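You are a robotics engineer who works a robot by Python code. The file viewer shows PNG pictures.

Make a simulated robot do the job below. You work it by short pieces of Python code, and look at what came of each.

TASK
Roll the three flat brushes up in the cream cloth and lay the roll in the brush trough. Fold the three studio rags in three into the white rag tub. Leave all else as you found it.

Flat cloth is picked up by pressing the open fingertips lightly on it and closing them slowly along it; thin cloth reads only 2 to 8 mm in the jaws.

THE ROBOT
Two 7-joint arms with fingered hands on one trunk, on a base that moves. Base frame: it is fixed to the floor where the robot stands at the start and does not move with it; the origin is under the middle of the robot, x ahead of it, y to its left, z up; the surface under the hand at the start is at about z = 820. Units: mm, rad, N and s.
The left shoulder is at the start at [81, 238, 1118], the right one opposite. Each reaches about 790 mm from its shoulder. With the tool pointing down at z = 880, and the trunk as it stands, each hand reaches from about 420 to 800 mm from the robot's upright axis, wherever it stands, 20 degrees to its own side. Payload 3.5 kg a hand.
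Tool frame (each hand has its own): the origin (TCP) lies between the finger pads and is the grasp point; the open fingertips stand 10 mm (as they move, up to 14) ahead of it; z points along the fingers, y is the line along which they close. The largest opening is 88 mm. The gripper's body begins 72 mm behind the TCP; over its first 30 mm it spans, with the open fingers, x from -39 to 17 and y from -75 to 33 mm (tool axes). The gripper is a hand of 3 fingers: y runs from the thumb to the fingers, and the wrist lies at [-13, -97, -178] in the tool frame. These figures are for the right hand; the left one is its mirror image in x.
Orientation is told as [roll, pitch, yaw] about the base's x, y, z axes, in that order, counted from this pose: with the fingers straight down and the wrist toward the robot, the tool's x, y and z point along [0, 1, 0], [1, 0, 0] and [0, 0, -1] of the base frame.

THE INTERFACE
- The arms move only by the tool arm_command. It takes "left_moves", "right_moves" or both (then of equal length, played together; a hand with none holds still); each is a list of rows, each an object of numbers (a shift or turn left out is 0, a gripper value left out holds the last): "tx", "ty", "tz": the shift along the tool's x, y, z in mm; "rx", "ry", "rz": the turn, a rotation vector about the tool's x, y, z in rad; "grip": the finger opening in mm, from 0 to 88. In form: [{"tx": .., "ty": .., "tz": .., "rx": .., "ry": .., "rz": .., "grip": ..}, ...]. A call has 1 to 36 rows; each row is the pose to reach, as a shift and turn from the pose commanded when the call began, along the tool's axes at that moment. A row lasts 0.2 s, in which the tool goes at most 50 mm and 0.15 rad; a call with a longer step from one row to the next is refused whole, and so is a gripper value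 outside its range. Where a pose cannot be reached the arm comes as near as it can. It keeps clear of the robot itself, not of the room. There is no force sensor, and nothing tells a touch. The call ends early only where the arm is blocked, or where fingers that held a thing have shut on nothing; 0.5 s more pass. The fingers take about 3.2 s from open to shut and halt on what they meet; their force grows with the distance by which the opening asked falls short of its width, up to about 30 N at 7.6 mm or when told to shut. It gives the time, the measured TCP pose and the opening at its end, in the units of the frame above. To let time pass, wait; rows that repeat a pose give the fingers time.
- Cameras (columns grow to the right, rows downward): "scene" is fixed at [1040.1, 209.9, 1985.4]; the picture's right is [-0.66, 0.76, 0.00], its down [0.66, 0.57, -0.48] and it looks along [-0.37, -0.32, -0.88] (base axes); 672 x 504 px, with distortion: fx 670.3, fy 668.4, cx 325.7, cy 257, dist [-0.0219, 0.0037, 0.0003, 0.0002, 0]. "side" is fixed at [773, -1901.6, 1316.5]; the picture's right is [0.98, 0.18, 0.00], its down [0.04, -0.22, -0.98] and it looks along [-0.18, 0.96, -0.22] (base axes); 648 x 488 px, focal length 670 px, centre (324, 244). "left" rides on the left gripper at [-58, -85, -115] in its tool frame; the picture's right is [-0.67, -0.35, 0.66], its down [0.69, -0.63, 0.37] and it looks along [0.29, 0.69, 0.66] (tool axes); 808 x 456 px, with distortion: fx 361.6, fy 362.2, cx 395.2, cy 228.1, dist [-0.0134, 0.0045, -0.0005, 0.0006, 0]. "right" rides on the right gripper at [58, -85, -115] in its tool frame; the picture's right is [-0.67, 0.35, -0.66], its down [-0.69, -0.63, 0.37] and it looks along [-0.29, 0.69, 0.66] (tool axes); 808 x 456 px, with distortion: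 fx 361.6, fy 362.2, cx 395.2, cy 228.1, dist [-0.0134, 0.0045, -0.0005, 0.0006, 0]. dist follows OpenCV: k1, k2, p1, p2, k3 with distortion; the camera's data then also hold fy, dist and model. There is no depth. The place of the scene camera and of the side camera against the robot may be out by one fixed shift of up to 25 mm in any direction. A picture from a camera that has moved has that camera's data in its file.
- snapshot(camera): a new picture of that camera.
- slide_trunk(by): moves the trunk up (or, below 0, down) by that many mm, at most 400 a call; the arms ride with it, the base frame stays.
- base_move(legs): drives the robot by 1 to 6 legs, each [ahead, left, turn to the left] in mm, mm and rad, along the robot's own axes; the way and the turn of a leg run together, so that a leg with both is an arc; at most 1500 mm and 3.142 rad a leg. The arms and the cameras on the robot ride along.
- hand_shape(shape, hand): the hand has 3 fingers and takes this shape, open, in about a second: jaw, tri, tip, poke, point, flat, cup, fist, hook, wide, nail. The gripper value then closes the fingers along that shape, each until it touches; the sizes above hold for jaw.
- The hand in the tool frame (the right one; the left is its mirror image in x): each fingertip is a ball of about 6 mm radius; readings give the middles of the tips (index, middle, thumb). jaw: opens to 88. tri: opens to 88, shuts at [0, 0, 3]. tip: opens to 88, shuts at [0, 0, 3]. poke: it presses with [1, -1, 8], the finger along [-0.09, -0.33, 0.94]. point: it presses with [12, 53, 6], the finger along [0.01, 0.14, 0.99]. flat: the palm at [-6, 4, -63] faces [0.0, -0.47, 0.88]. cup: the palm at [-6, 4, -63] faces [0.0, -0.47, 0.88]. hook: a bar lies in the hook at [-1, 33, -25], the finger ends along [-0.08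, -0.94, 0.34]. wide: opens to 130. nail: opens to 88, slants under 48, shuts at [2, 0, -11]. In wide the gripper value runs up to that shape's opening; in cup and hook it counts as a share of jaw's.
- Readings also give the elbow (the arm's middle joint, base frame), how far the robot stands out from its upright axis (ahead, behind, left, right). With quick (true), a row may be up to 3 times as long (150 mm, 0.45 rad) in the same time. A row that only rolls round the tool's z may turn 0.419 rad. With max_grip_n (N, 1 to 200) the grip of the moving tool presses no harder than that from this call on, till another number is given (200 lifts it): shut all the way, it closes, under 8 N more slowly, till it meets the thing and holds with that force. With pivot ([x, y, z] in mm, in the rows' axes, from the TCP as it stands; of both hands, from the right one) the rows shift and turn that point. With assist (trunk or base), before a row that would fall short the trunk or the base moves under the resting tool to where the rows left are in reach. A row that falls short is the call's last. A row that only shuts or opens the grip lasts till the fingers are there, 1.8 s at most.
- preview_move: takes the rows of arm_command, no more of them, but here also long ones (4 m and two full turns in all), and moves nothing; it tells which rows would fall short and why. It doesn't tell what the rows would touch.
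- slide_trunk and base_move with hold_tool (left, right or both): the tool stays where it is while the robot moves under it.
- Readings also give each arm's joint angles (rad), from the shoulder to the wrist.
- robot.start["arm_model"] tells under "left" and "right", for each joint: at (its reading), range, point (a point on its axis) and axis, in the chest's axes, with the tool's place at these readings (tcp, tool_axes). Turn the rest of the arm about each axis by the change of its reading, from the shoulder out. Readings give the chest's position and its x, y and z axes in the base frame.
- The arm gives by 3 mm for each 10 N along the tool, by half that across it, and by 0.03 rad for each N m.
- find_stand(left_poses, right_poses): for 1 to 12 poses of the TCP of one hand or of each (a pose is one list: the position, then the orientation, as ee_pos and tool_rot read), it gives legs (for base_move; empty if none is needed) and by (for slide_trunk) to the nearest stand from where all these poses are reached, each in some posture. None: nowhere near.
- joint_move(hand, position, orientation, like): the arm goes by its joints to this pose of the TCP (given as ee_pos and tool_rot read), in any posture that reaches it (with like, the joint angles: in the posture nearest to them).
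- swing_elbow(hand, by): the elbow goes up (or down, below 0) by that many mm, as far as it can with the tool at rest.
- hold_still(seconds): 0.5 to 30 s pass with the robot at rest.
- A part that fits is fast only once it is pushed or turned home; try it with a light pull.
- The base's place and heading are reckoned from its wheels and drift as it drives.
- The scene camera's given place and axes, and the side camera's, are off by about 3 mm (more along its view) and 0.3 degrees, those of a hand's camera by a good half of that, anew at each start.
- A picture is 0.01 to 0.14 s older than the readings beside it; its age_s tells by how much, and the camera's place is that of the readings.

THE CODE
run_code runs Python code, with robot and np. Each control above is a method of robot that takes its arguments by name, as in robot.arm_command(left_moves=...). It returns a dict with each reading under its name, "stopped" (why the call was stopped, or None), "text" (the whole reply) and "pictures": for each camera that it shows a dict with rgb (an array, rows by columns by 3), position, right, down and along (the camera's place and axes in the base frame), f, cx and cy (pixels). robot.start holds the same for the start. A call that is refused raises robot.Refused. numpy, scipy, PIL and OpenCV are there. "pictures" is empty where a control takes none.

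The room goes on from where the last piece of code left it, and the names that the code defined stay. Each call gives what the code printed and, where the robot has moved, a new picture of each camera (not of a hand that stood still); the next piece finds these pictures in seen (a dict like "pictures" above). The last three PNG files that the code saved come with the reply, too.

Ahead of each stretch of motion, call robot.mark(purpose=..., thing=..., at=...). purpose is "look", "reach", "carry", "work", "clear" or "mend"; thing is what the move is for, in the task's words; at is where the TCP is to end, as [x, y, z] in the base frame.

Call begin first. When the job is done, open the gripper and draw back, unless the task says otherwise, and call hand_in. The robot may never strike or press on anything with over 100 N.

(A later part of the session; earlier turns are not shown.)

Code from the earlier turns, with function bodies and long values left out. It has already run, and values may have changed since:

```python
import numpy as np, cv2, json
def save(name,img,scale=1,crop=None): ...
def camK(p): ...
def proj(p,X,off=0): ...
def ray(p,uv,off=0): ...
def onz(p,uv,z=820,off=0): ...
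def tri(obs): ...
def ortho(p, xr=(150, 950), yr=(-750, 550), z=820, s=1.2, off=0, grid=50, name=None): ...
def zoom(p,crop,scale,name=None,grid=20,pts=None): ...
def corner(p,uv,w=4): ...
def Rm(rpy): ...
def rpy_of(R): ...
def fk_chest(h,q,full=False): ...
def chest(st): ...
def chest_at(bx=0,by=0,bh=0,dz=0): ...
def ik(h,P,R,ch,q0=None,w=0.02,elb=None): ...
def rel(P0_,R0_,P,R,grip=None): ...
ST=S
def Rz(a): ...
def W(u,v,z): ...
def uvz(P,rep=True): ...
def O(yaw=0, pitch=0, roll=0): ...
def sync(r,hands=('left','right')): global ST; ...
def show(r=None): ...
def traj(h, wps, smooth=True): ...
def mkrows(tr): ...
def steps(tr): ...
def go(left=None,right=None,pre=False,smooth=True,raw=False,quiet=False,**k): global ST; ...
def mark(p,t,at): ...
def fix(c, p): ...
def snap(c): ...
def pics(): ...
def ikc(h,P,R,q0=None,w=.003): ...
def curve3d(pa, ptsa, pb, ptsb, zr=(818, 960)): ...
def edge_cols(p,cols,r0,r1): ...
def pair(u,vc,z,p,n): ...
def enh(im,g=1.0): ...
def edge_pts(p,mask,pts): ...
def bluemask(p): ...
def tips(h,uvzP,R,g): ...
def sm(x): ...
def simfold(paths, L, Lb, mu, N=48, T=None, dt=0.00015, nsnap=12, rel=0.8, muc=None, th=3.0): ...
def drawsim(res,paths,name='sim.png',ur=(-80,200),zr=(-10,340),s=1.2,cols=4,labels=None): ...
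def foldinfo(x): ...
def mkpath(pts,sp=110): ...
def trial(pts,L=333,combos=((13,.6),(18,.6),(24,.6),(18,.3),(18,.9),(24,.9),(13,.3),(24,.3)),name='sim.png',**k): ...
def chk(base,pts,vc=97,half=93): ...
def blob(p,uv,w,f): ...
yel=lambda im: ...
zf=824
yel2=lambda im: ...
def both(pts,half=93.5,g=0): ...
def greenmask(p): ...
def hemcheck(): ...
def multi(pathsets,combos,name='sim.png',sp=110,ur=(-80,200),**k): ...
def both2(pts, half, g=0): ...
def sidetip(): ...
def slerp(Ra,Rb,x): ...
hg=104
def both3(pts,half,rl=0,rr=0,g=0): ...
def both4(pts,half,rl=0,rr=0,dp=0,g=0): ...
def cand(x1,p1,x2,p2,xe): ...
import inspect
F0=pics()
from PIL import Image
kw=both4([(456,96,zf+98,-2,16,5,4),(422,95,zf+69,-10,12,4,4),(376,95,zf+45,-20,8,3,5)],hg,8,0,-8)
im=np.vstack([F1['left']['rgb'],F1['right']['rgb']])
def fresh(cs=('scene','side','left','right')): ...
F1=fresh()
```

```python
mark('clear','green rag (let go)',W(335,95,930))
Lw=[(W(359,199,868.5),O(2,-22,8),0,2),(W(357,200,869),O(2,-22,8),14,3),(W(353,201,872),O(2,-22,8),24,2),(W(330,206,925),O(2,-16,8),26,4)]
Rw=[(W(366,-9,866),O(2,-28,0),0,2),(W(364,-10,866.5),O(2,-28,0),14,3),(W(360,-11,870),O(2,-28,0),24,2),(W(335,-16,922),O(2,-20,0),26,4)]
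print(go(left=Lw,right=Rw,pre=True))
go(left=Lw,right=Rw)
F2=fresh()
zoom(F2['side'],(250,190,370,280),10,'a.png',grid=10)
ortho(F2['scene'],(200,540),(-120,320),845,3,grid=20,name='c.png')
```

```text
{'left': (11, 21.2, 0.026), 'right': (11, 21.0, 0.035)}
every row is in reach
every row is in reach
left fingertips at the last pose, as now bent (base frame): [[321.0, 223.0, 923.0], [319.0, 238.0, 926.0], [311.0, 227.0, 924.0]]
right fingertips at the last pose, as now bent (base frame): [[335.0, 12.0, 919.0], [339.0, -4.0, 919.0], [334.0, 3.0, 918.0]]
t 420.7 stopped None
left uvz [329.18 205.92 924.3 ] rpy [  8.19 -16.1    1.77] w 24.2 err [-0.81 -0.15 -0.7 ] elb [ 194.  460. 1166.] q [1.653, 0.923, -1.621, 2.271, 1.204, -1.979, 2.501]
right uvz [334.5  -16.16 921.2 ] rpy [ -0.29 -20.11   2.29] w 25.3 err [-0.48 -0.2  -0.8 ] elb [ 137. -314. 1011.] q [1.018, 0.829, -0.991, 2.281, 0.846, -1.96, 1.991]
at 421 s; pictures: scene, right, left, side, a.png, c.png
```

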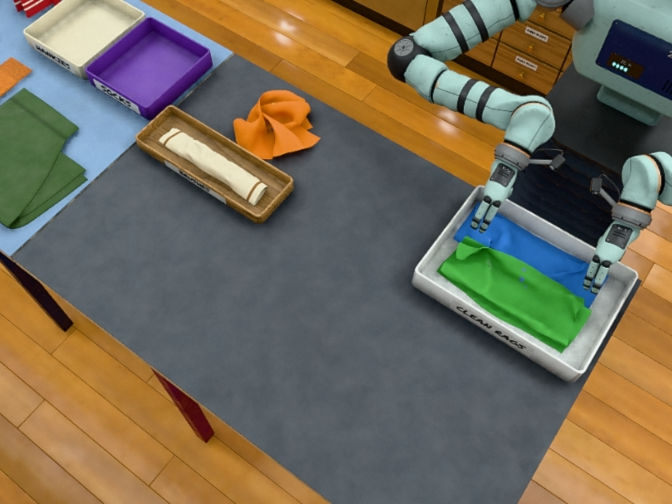

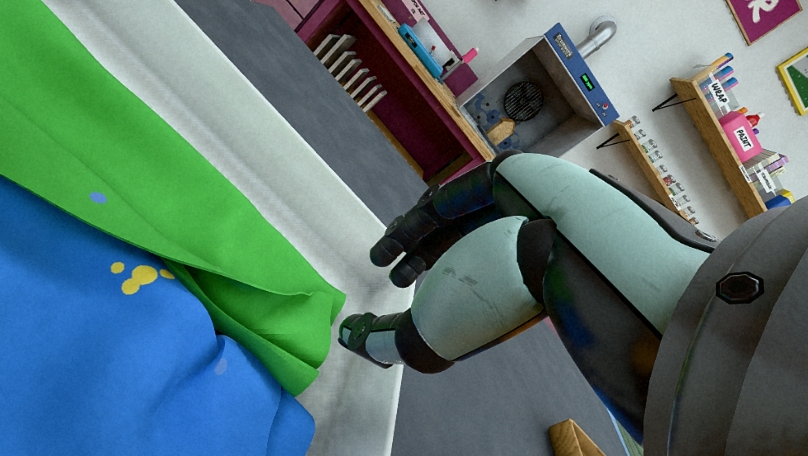

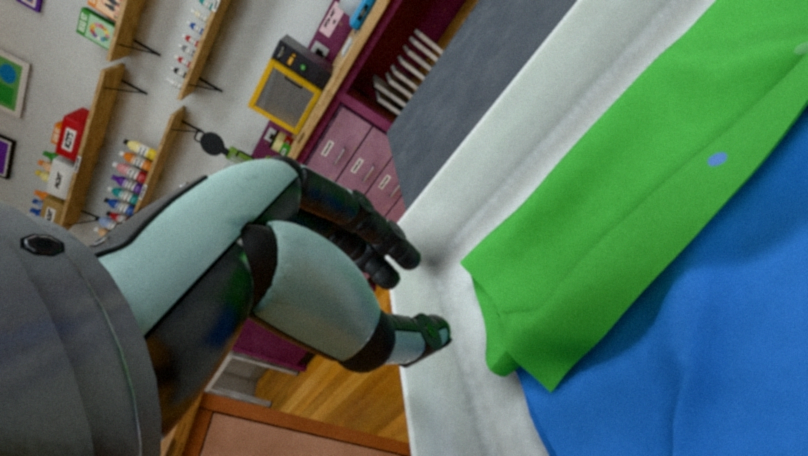

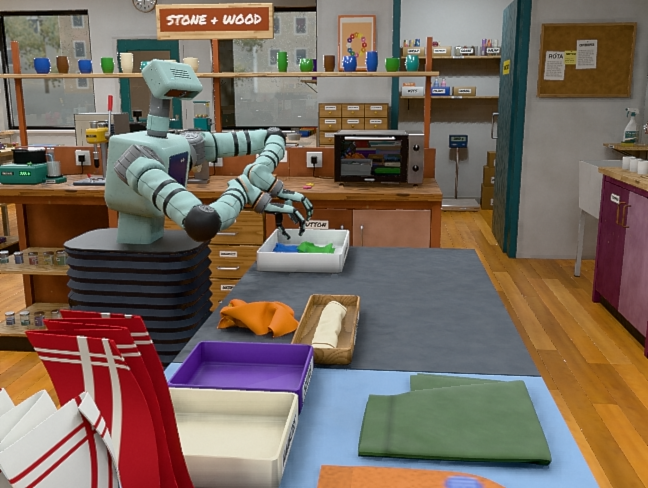

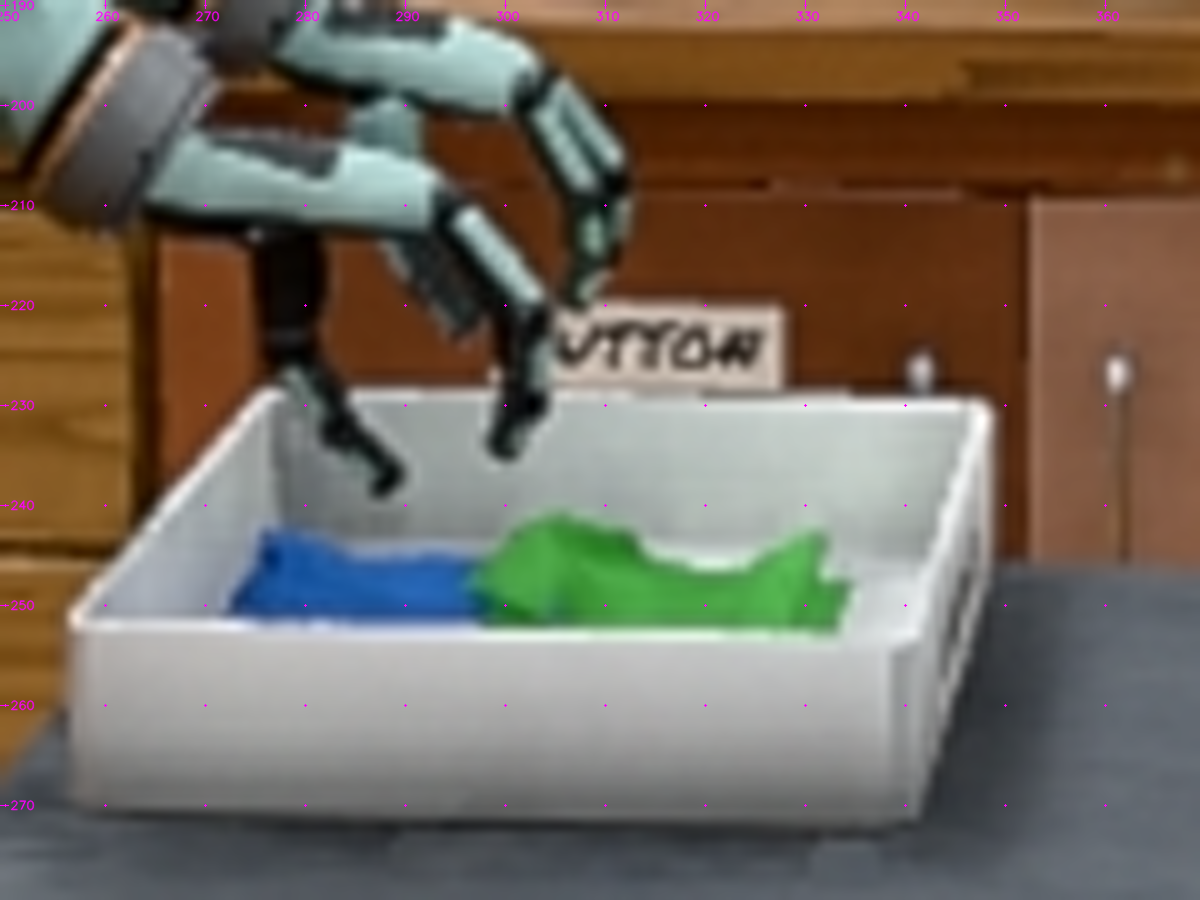

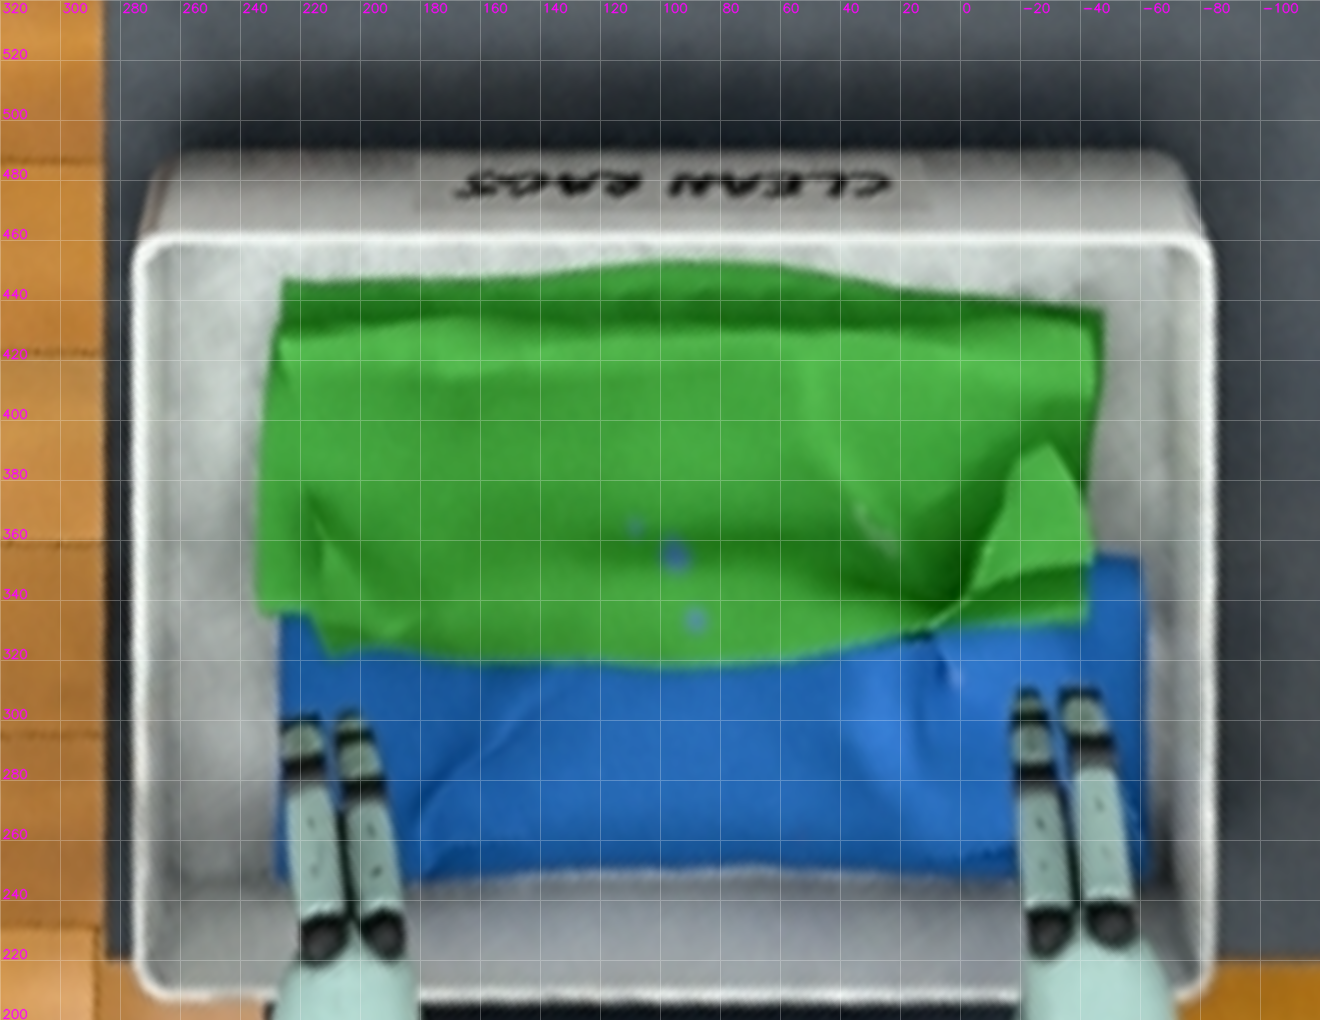

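```python
zoom(F2['right'],(130,200,400,440),4.5,'a.png',grid=20)
zoom(F2['scene'],(425,215,515,295),12,'b.png',grid=10)
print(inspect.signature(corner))
```

```text
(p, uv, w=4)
at 421 s; pictures: a.png, b.png
```

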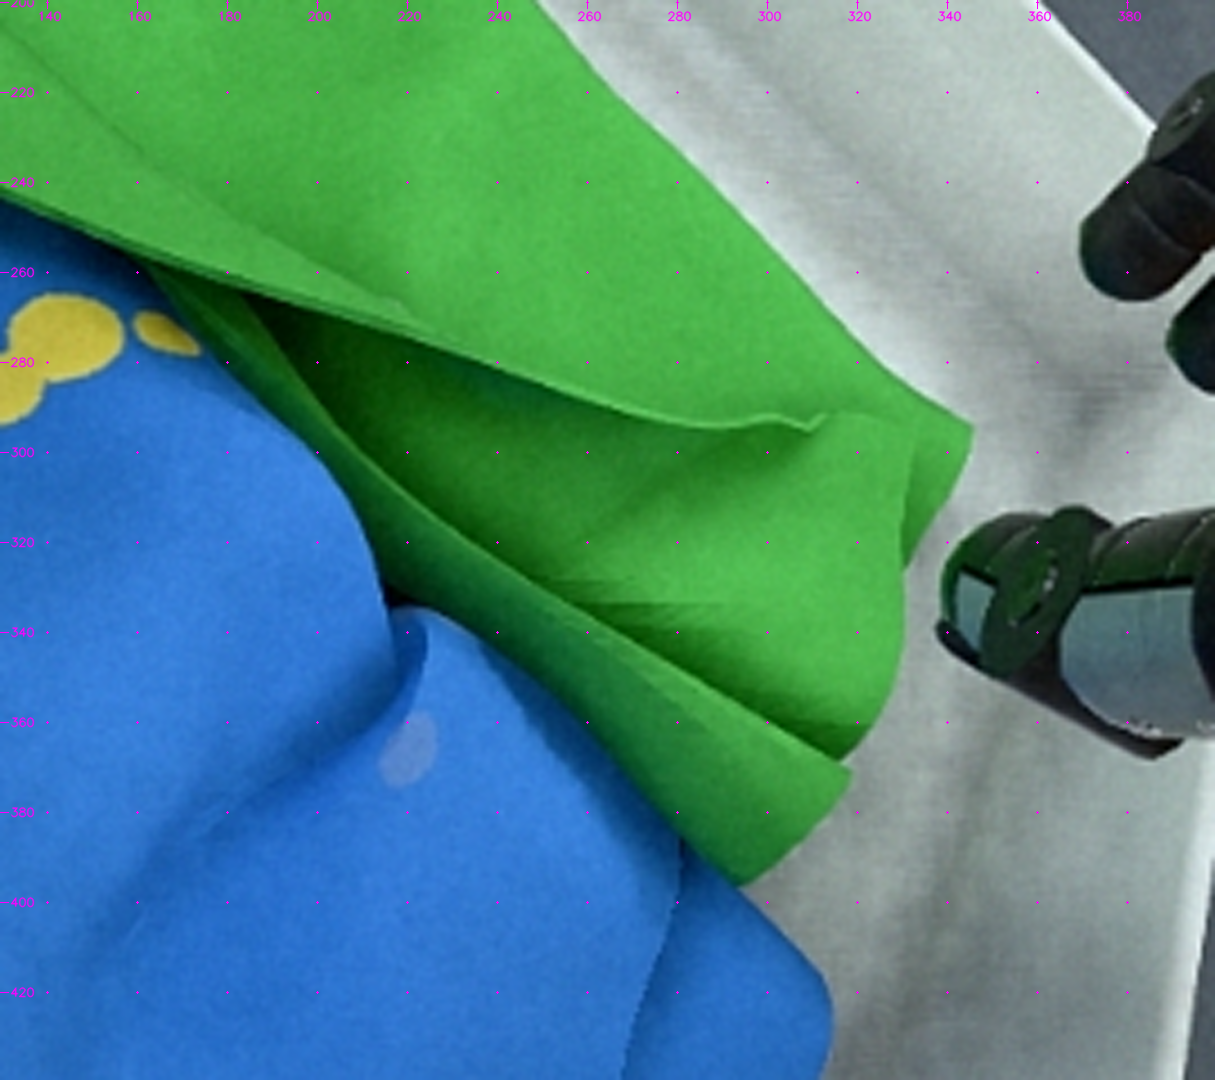

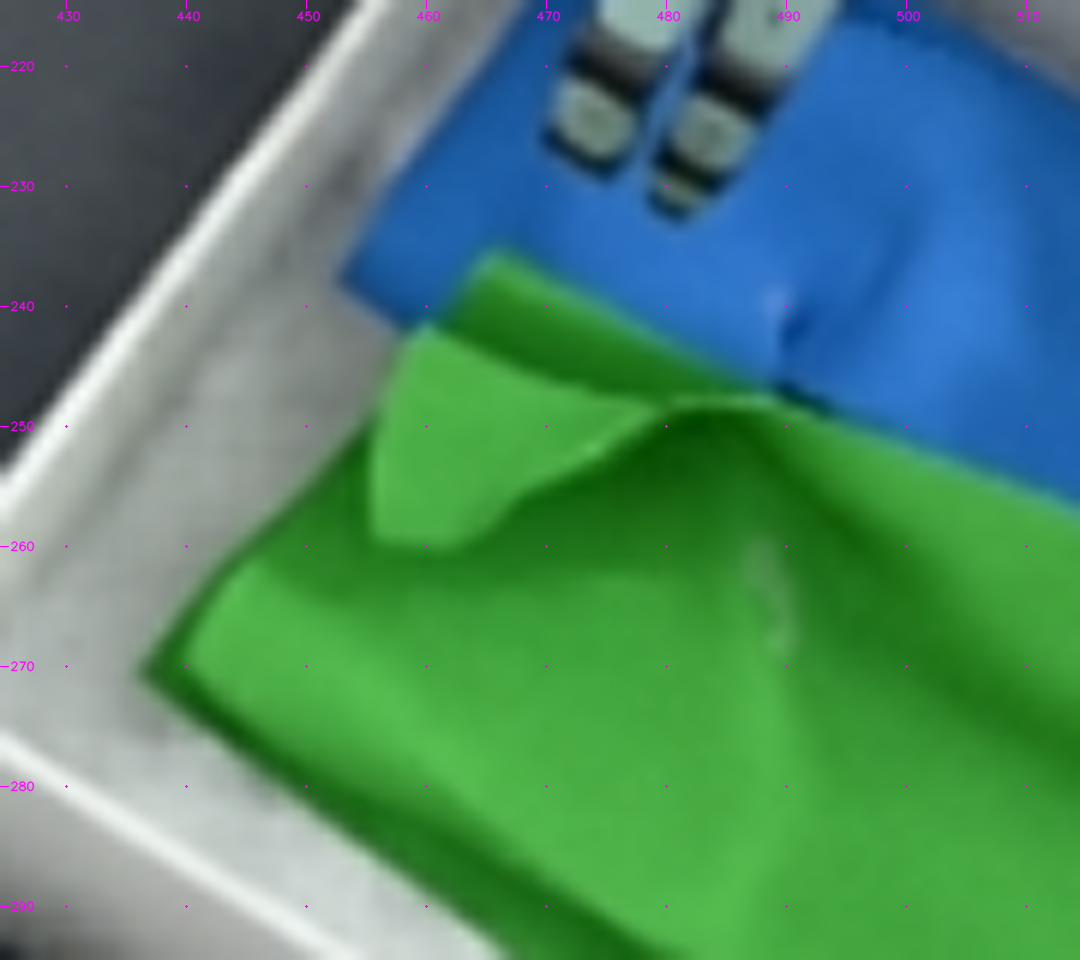

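```python
def T3(*obs):
    r=tri(list(obs))
    return r
for s_,r_ in [((456,259.5),(332,295)),((463,260),(314,291)),((468,256),(310,295)),((474,251.5),(297,293)),((480,248),(275,293)),((464.5,235.5),(316,371)),((440,269),(345,295)),((459,242),(330,340))]:
    o=tri([(F2['scene'],s_),(F2['right'],r_)])
    print(s_,r_,o, uvz(o[0]) if isinstance(o,tuple) else uvz(o))
print(tips('right',(400,-20,860),O(0,0,0),0))
```

```text
(456, 259.5) (332, 295) (array([398.3 , -27.02, 855.69]), [0.5422970869676772, 0.5422970869677051]) [392.79 -54.08 855.69]
(463, 260) (314, 291) (array([390.56, -15.39, 854.45]), [0.7825080527206913, 0.7825080527206548]) [386.03 -41.86 854.45]
(468, 256) (310, 295) (array([379.69, -12.07, 859.09]), [0.15795120880209956, 0.15795120880204153]) [375.46 -37.66 859.09]
(474, 251.5) (297, 293) (array([367.64,  -5.05, 864.35]), [2.1532669378559457, 2.153266937855964]) [364.04 -29.68 864.35]
(480, 248) (275, 293) (array([355.13,   3.02, 865.84]), [4.532635086777065, 4.53263508677708]) [352.22 -20.61 865.84]
(464.5, 235.5) (316, 371) (array([342.57, -39.26, 855.89]), [2.611384762389452, 2.6113847623895796]) [336.24 -61.72 855.89]
(440, 269) (345, 295) (array([426.97, -43.18, 841.59]), [0.740926527934191, 0.7409265279340549]) [420.04 -72.54 841.59]
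(459, 242) (330, 340) (array([363.64, -39.41, 858.58]), [3.20336455851672, 3.203364558516671]) [357.23 -63.59 858.58]
[[406.5 -15.  857. ]
 [406.5 -29.  855.5]
 [393.5 -20.  856.5]]
at 421 s; pictures: none, as the robot has not moved
```

```python
def avg(c,n=6):
    ps=[snap(c) for _ in range(n)]
    p=dict(ps[0]); p['rgb']=np.mean([q['rgb'].astype(float) for q in ps],0).round().astype(np.uint8); return p
OS=avg('scene');OD=avg('side')
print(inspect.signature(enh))
zoom(OS,(225,80,330,170),12,'a.png',grid=10)
zoom(OD,(210,290,310,345),13,'b.png',grid=10)
ortho(OS,(180,460),(-680,-390),835,4,grid=20,name='c.png')
```

```text
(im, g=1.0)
at 421 s; pictures: a.png, b.png, c.png
```

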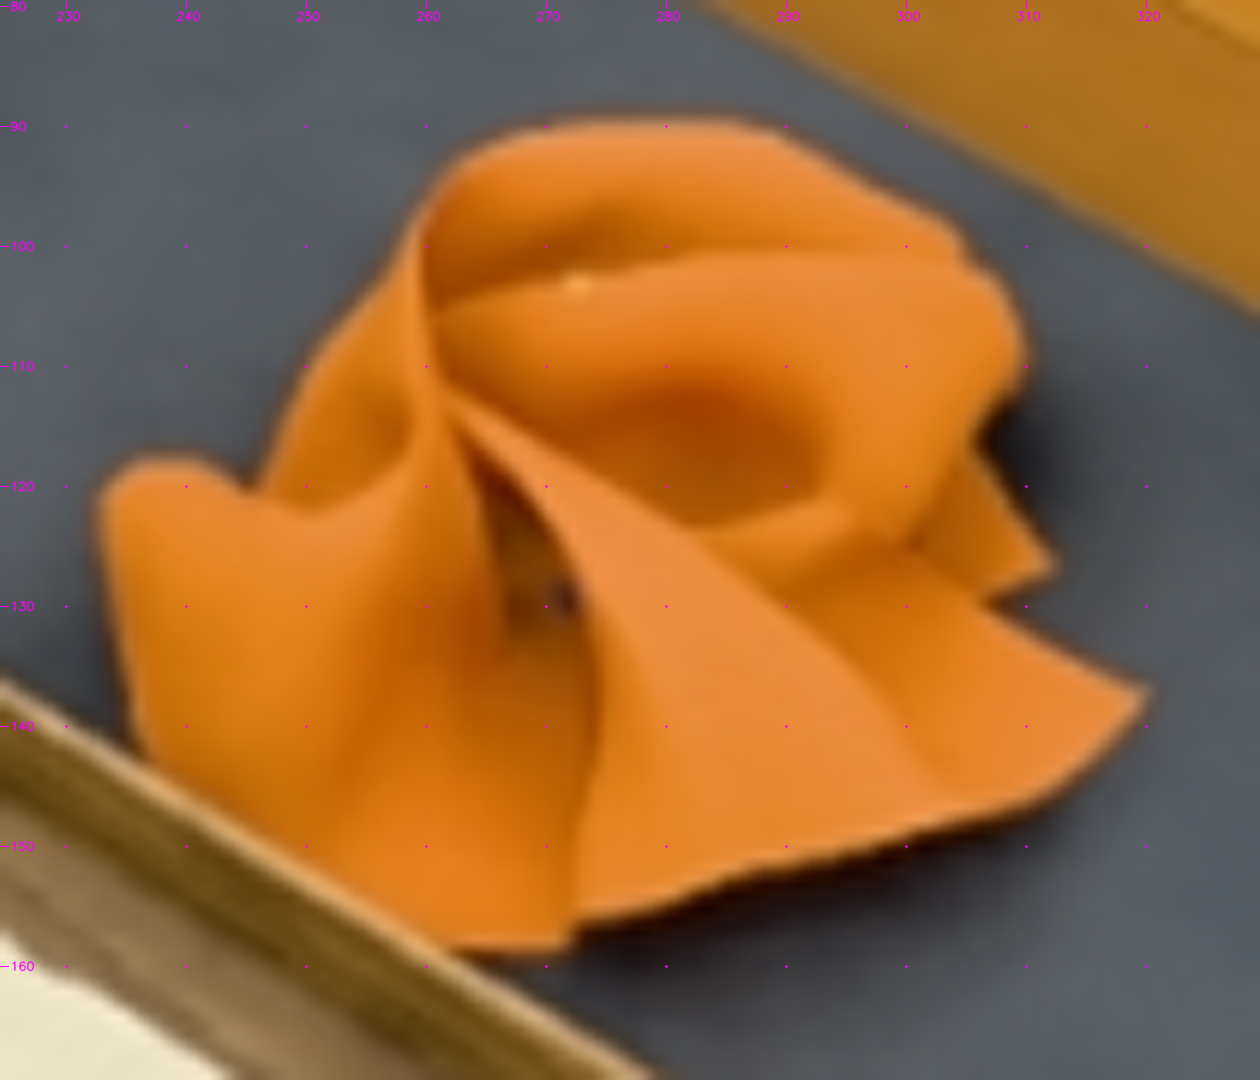

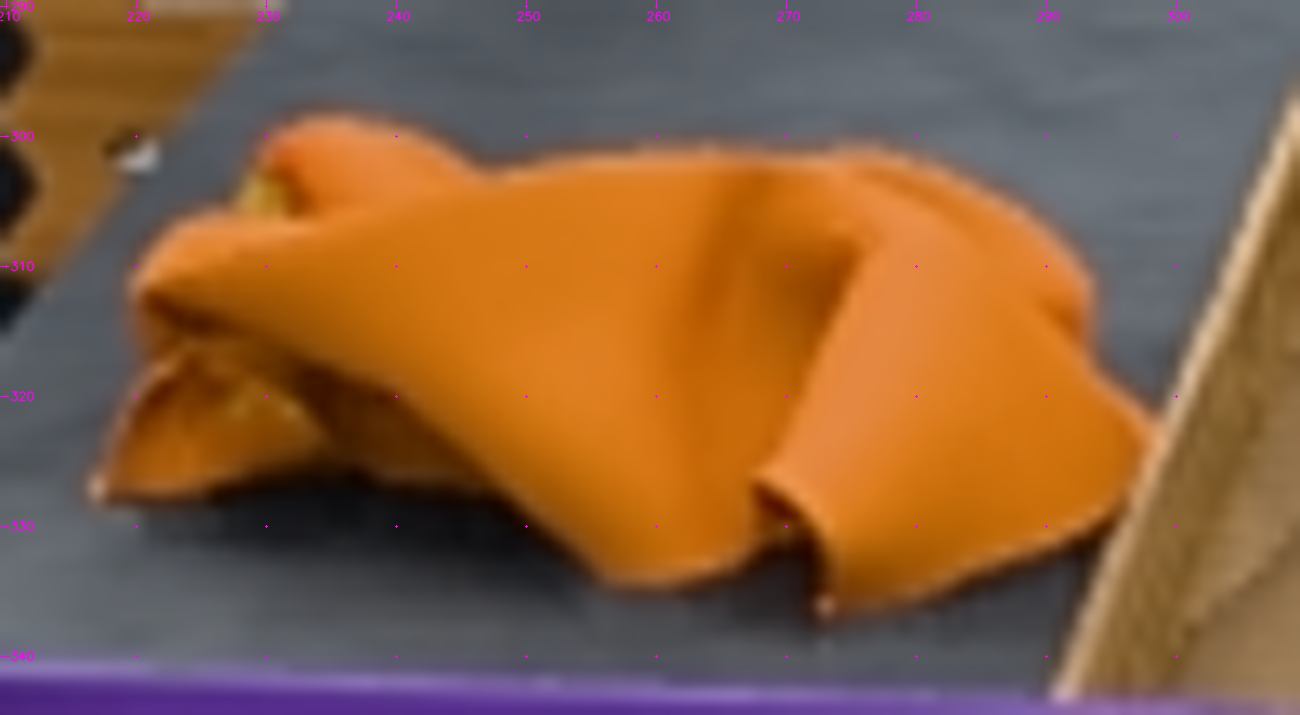

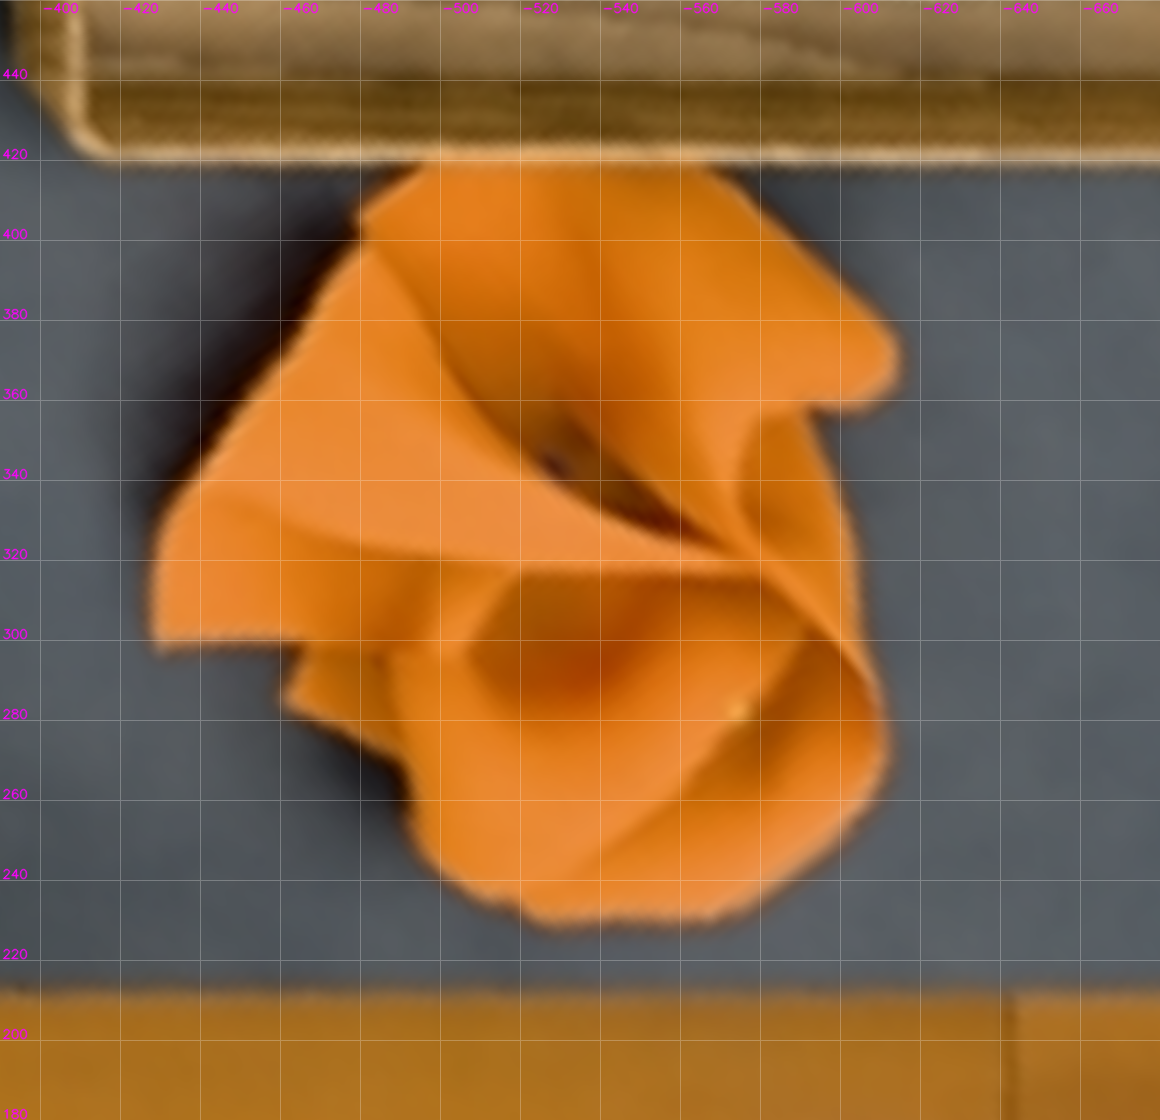

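```python
def tcp_for_fingers(h,F,R,g):
    t=tips(h,(0,0,0),R,g); m=(t[0]+t[1])/2
    return np.array(F,float)-m
Rs=O(0,18,0);g=70
Fp=[(412,-23,884),(414,-23,848),(388,-23,848),(364,-25,863),(338,-29,873),(316,-33,884)]
for f in Fp:
    P=tcp_for_fingers('right',f,Rs,g); print(P.round(),tips('right',P,Rs,g).round().tolist())
Rw=[(W(*tcp_for_fingers('right',(402,-22,905),O(0,10,0),60)),O(0,10,0),60,5)]
for f,n in zip(Fp[1:],(4,2,2,2,2)):
    Rw.append((W(*tcp_for_fingers('right',f,Rs,g)),Rs,g,n))
Rw.append((W(300,-40,985),O(0,8,0),50,4))
N=sum(w[3] for w in Rw)
Lw=[(W(335,215,1000),O(0,-8,0),36,6),(W(335,215,1000),O(0,-8,0),36,N-6)]
print(go(left=Lw,right=Rw,pre=True))
```

```text
[374. -21. 900.] [[412.0, -16.0, 885.0], [412.0, -30.0, 883.0], [333.0, -21.0, 910.0]]
[376. -21. 864.] [[414.0, -16.0, 849.0], [414.0, -30.0, 847.0], [335.0, -21.0, 874.0]]
[350. -21. 864.] [[388.0, -16.0, 849.0], [388.0, -30.0, 847.0], [309.0, -21.0, 874.0]]
[326. -23. 879.] [[364.0, -18.0, 864.0], [364.0, -32.0, 862.0], [285.0, -23.0, 889.0]]
[300. -27. 889.] [[338.0, -22.0, 874.0], [338.0, -36.0, 872.0], [259.0, -27.0, 899.0]]
[278. -31. 900.] [[316.0, -26.0, 885.0], [316.0, -40.0, 883.0], [237.0, -31.0, 910.0]]
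{'left': (21, 17.2, 0.034), 'right': (21, 32.2, 0.105)}
every row is in reach
every row is in reach
left fingertips at the last pose, as now bent (base frame): [[338.0, 233.0, 999.0], [337.0, 247.0, 1000.0], [300.0, 235.0, 995.0]]
right fingertips at the last pose, as now bent (base frame): [[323.0, -14.0, 979.0], [324.0, -28.0, 978.0], [286.0, -23.0, 986.0]]
at 421 s; pictures: scene, side
```

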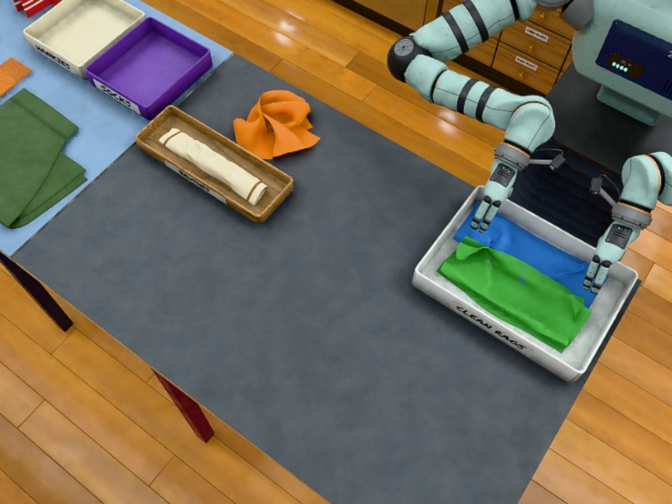

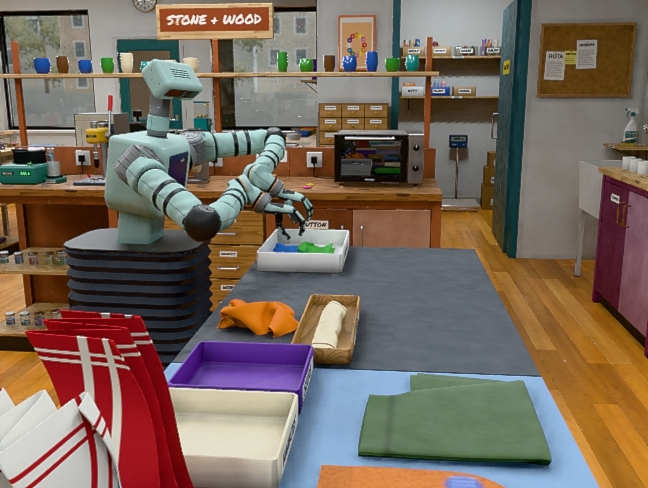

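```python
Rw[-1]=(W(300,-45,985),O(12,10,0),44,4)
Lw=[(W(328,205,975),O(-10,-4,0),30,7),(W(322,200,985),O(-28,8,0),36,N-7)]
t=go(left=Lw,right=Rw,pre=True);print(t)
if t.count('every row')>=1:
    mark('mend','green rag (turn the dog-eared corner back)',W(300,-45,985))
    go(left=Lw,right=Rw)
    F3=fresh(('scene','side'))
    zoom(F3['side'],(250,190,370,280),10,'a.png',grid=10)
    ortho(F3['scene'],(200,540),(-120,320),845,3,grid=20,name='c.png')
```

```text
{'left': (21, 9.4, 0.049), 'right': (21, 32.4, 0.105)}
every row is in reach
every row is in reach
left fingertips at the last pose, as now bent (base frame): [[321.0, 209.0, 978.0], [327.0, 221.0, 979.0], [289.0, 228.0, 985.0]]
right fingertips at the last pose, as now bent (base frame): [[321.0, -15.0, 979.0], [325.0, -29.0, 978.0], [287.0, -32.0, 986.0]]
t 425.7 stopped None
left uvz [321.68 200.12 984.5 ] rpy [ -0.17   7.91 -28.08] w 33.8 err [-0.33  0.09 -0.5 ] elb [ 154.  510. 1209.] q [1.726, 1.166, -1.398, 2.086, 1.705, -1.293, 1.279]
right uvz [299.45 -44.69 985.3 ] rpy [ 0.23 10.08 11.97] w 48.1 err [-0.58  0.27  0.3 ] elb [ 154. -334. 1101.] q [1.269, 0.995, -0.799, 2.157, 1.819, -2.016, 1.759]
at 426 s; pictures: scene, right, left, side, a.png, c.png
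```

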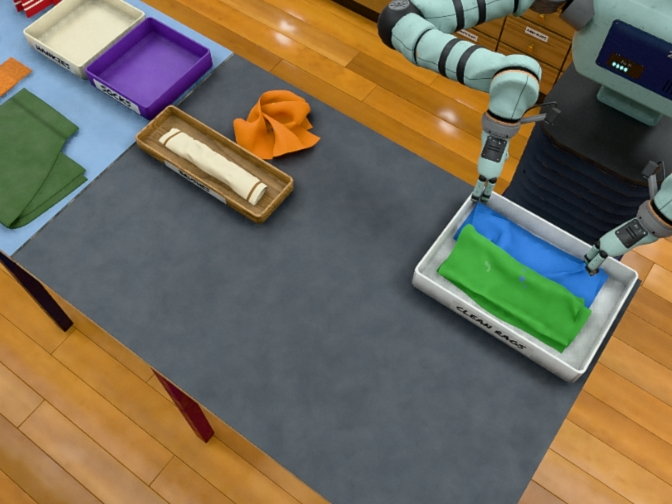

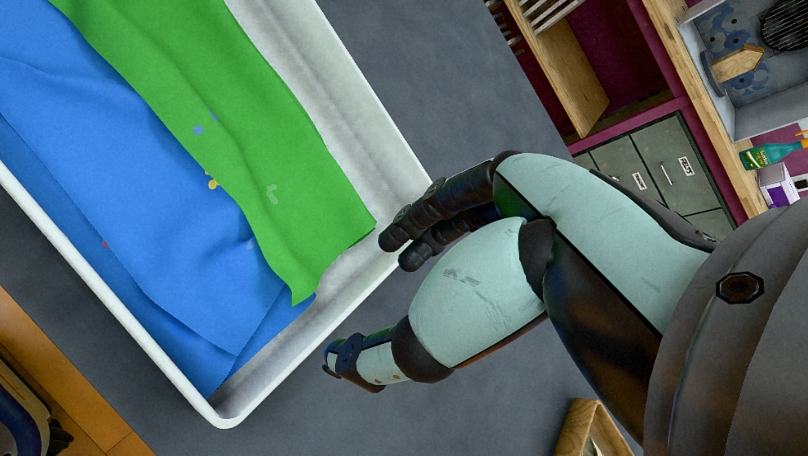

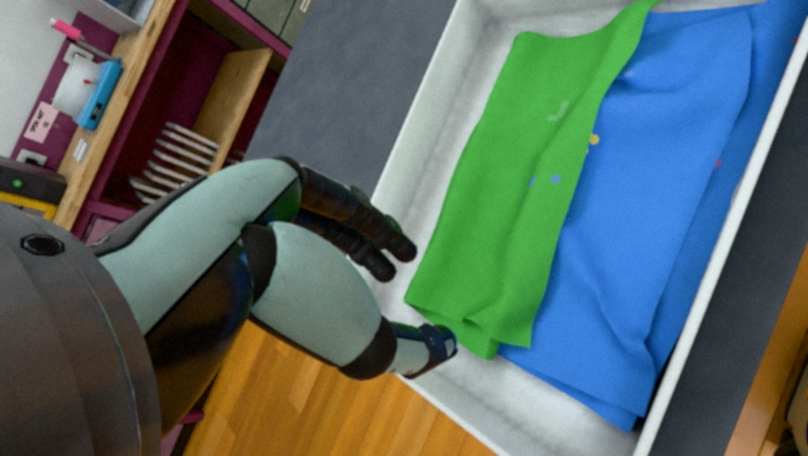

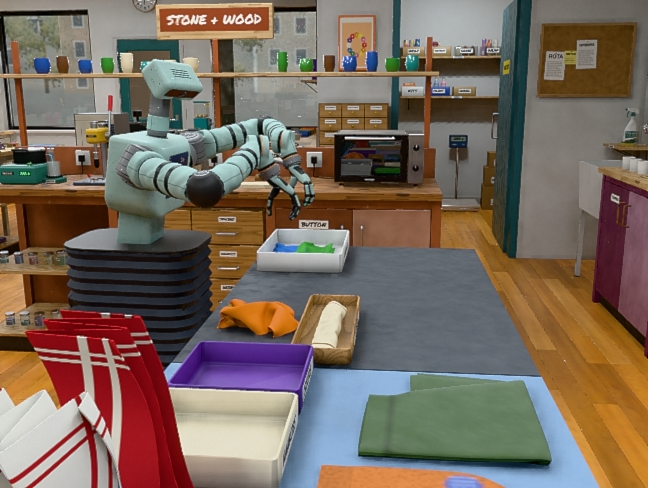

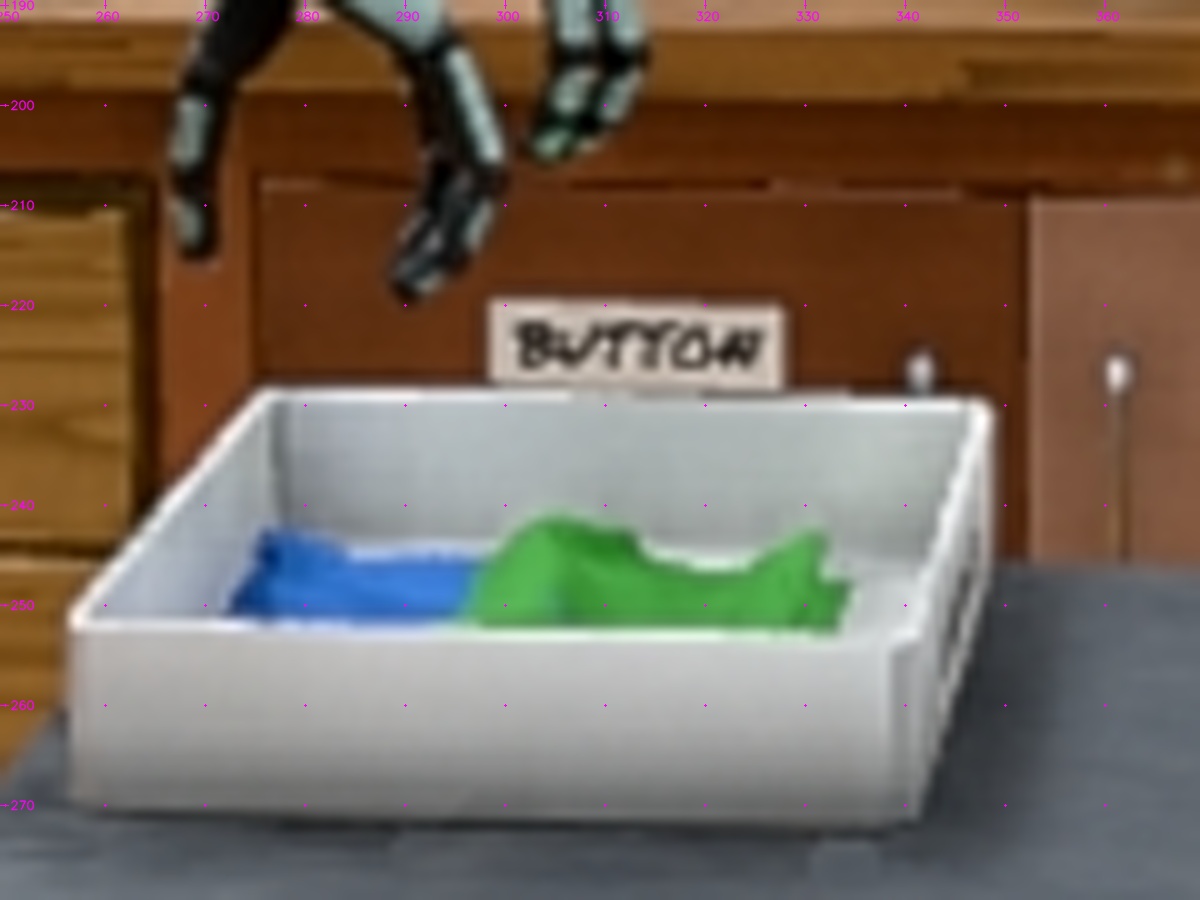

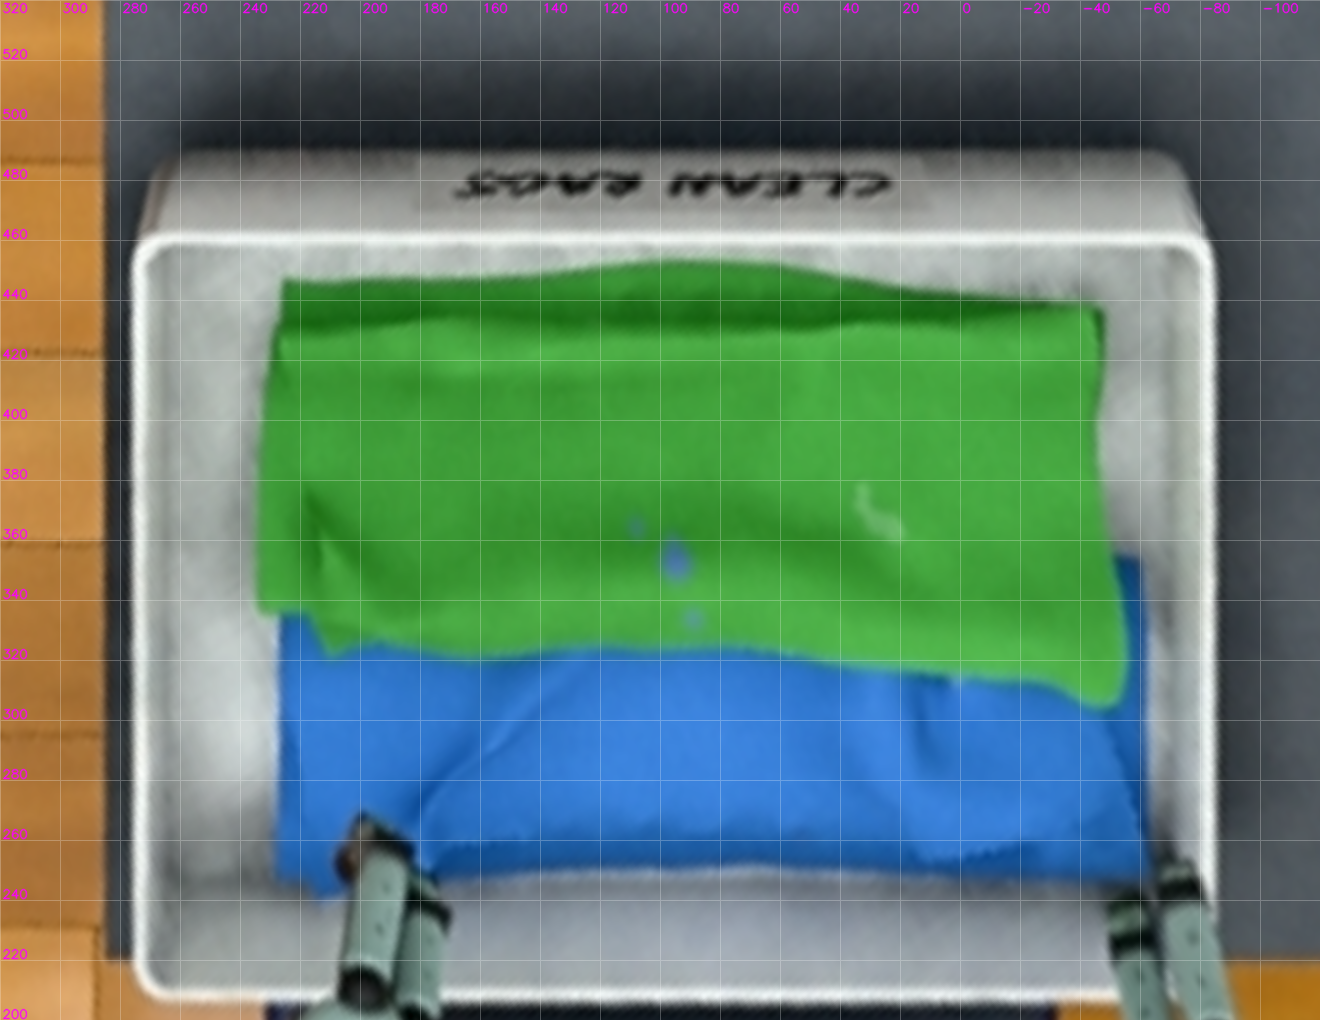

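```python
F3=fresh()
print({k:v for k,v in ST.items() if k not in('pictures','text')}.keys() if isinstance(ST,dict) else type(ST))
mark('reach','orange rag',W(290,-350,985))
r=robot.base_move(legs=[[-35,-550,0]])
print(r['text'][:900]); sync(r); show()
```

```text
dict_keys(['stopped', 't', 'left_ee_pos', 'left_tool_rot', 'left_gripper_width', 'left_shape', 'left_fingertips', 'left_joint angles', 'left_elbow', 'right_ee_pos', 'right_tool_rot', 'right_gripper_width', 'right_shape', 'right_fingertips', 'right_joint angles', 'right_elbow', "left joints allow a turn about the tool's z of", "right joints allow a turn about the tool's z of", 'trunk travel left (down, up)', 'robot x, y, heading', 'stands out', 'chest position', 'chest axes'])
t: 429.0
left_ee_pos: [314.8, -329.8, 984.4]
left_tool_rot: [-0.002, 0.14, -0.41]
left_gripper_width: 33.8
left_shape: jaw
left_fingertips: [[-4.8, 23.0, 3.3], [9.0, 23.3, 3.7], [-1.0, -24.6, 2.0]]
left_joint angles: [1.728, 1.164, -1.4, 2.087, 1.707, -1.297, 1.281]
left_elbow: [123.0, -36.0, 1210.0]
right_ee_pos: [313.0, -576.1, 985.0]
right_tool_rot: [0.002, 0.176, 0.288]
right_gripper_width: 44.2
right_shape: jaw
right_fingertips: [[5.0, 27.6, 3.7], [-8.7, 28.2, 2.7], [-0.1, -29.4, 3.2]]
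right_joint angles: [1.269, 0.997, -0.799, 2.155, 1.817, -2.014, 1.758]
right_elbow: [189.0, -878.0, 1100.0]
trunk travel left (down, up): [-210.0, 245.0]
robot x, y, heading: [-151.8, -481.1, 0.069]
stands out: [540.0, 250.0, 490.0, 490.0]
chest position: [-131.8, -476.6, 1131.9]
chest axes: [[0.9843, 0.0687, -0.1623], [-0.0698, 0.9976, -0.0016], [0.1618, 0.0129, 0.9867]]
t 429.0 stopped None
left uvz [ 284.76 -349.01  984.4 ] rpy [ -0.11   8.02 -28.19] w 33.8 err [0. 0. 0.] elb [ 118.  -40. 1210.] q [1.728, 1.164, -1.4, 2.087, 1.707, -1.297, 1.281]
right uvz [ 262.79 -594.33  985.  ] rpy [ 0.11 10.08 11.8 ] w 44.2 err [0. 0. 0.] elb [ 114. -885. 1100.] q [1.269, 0.997, -0.799, 2.155, 1.817, -2.014, 1.758]
at 429 s; pictures: scene, right, left, side
```

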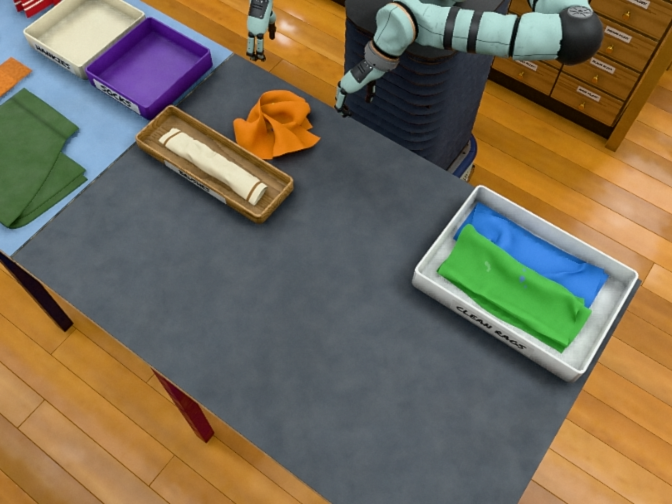

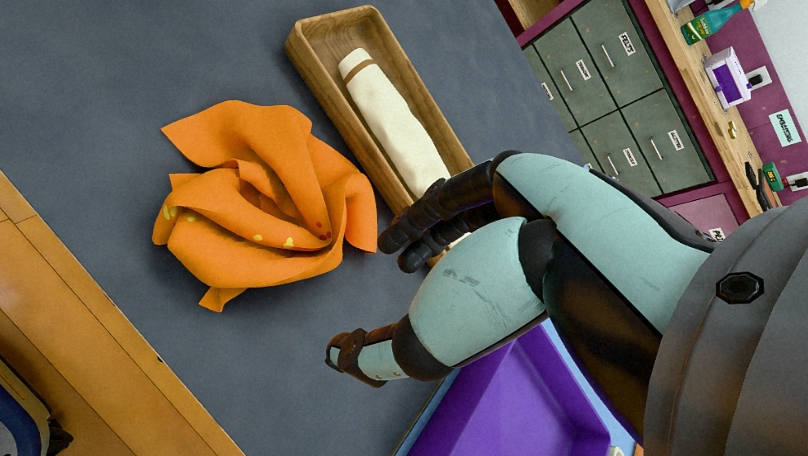

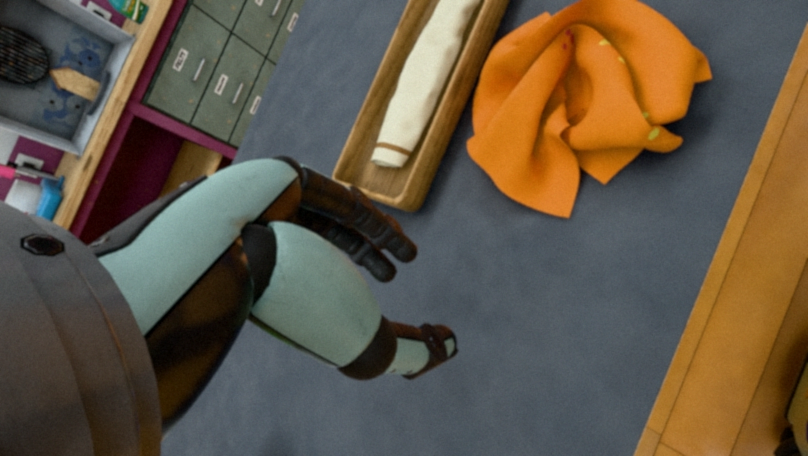

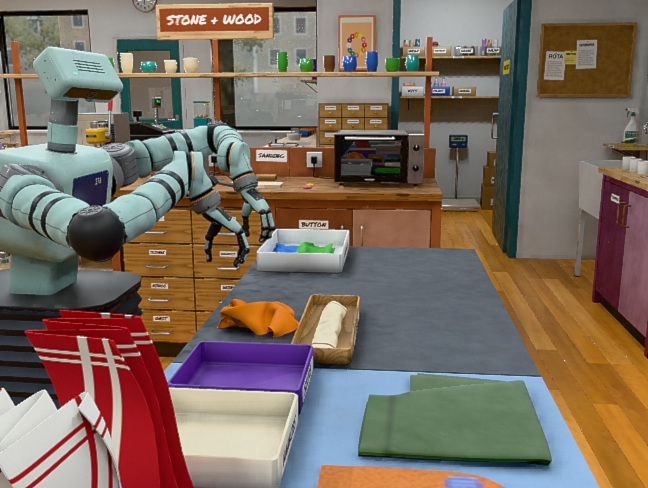

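```python
G0={c:avg(c,6) for c in ('left','right','scene','side')}
def enhp(p,lo=0.0,gam=1.0):
    q=dict(p); x=p['rgb'].astype(float)
    l=x[...,0]*0.5+x[...,1]*0.5
    b=cv2.GaussianBlur(l,(0,0),4); d=(l-b)
    q['rgb']=np.clip(x+2.2*cv2.GaussianBlur(d,(0,0),0.6)[...,None],0,255).astype(np.uint8); return q
zoom(enhp(G0['right']),(135,85,395,325),5,'a.png',grid=20)
zoom(enhp(G0['left']),(455,0,725,230),5,'b.png',grid=20)
```

```text
at 429 s; pictures: a.png, b.png
```

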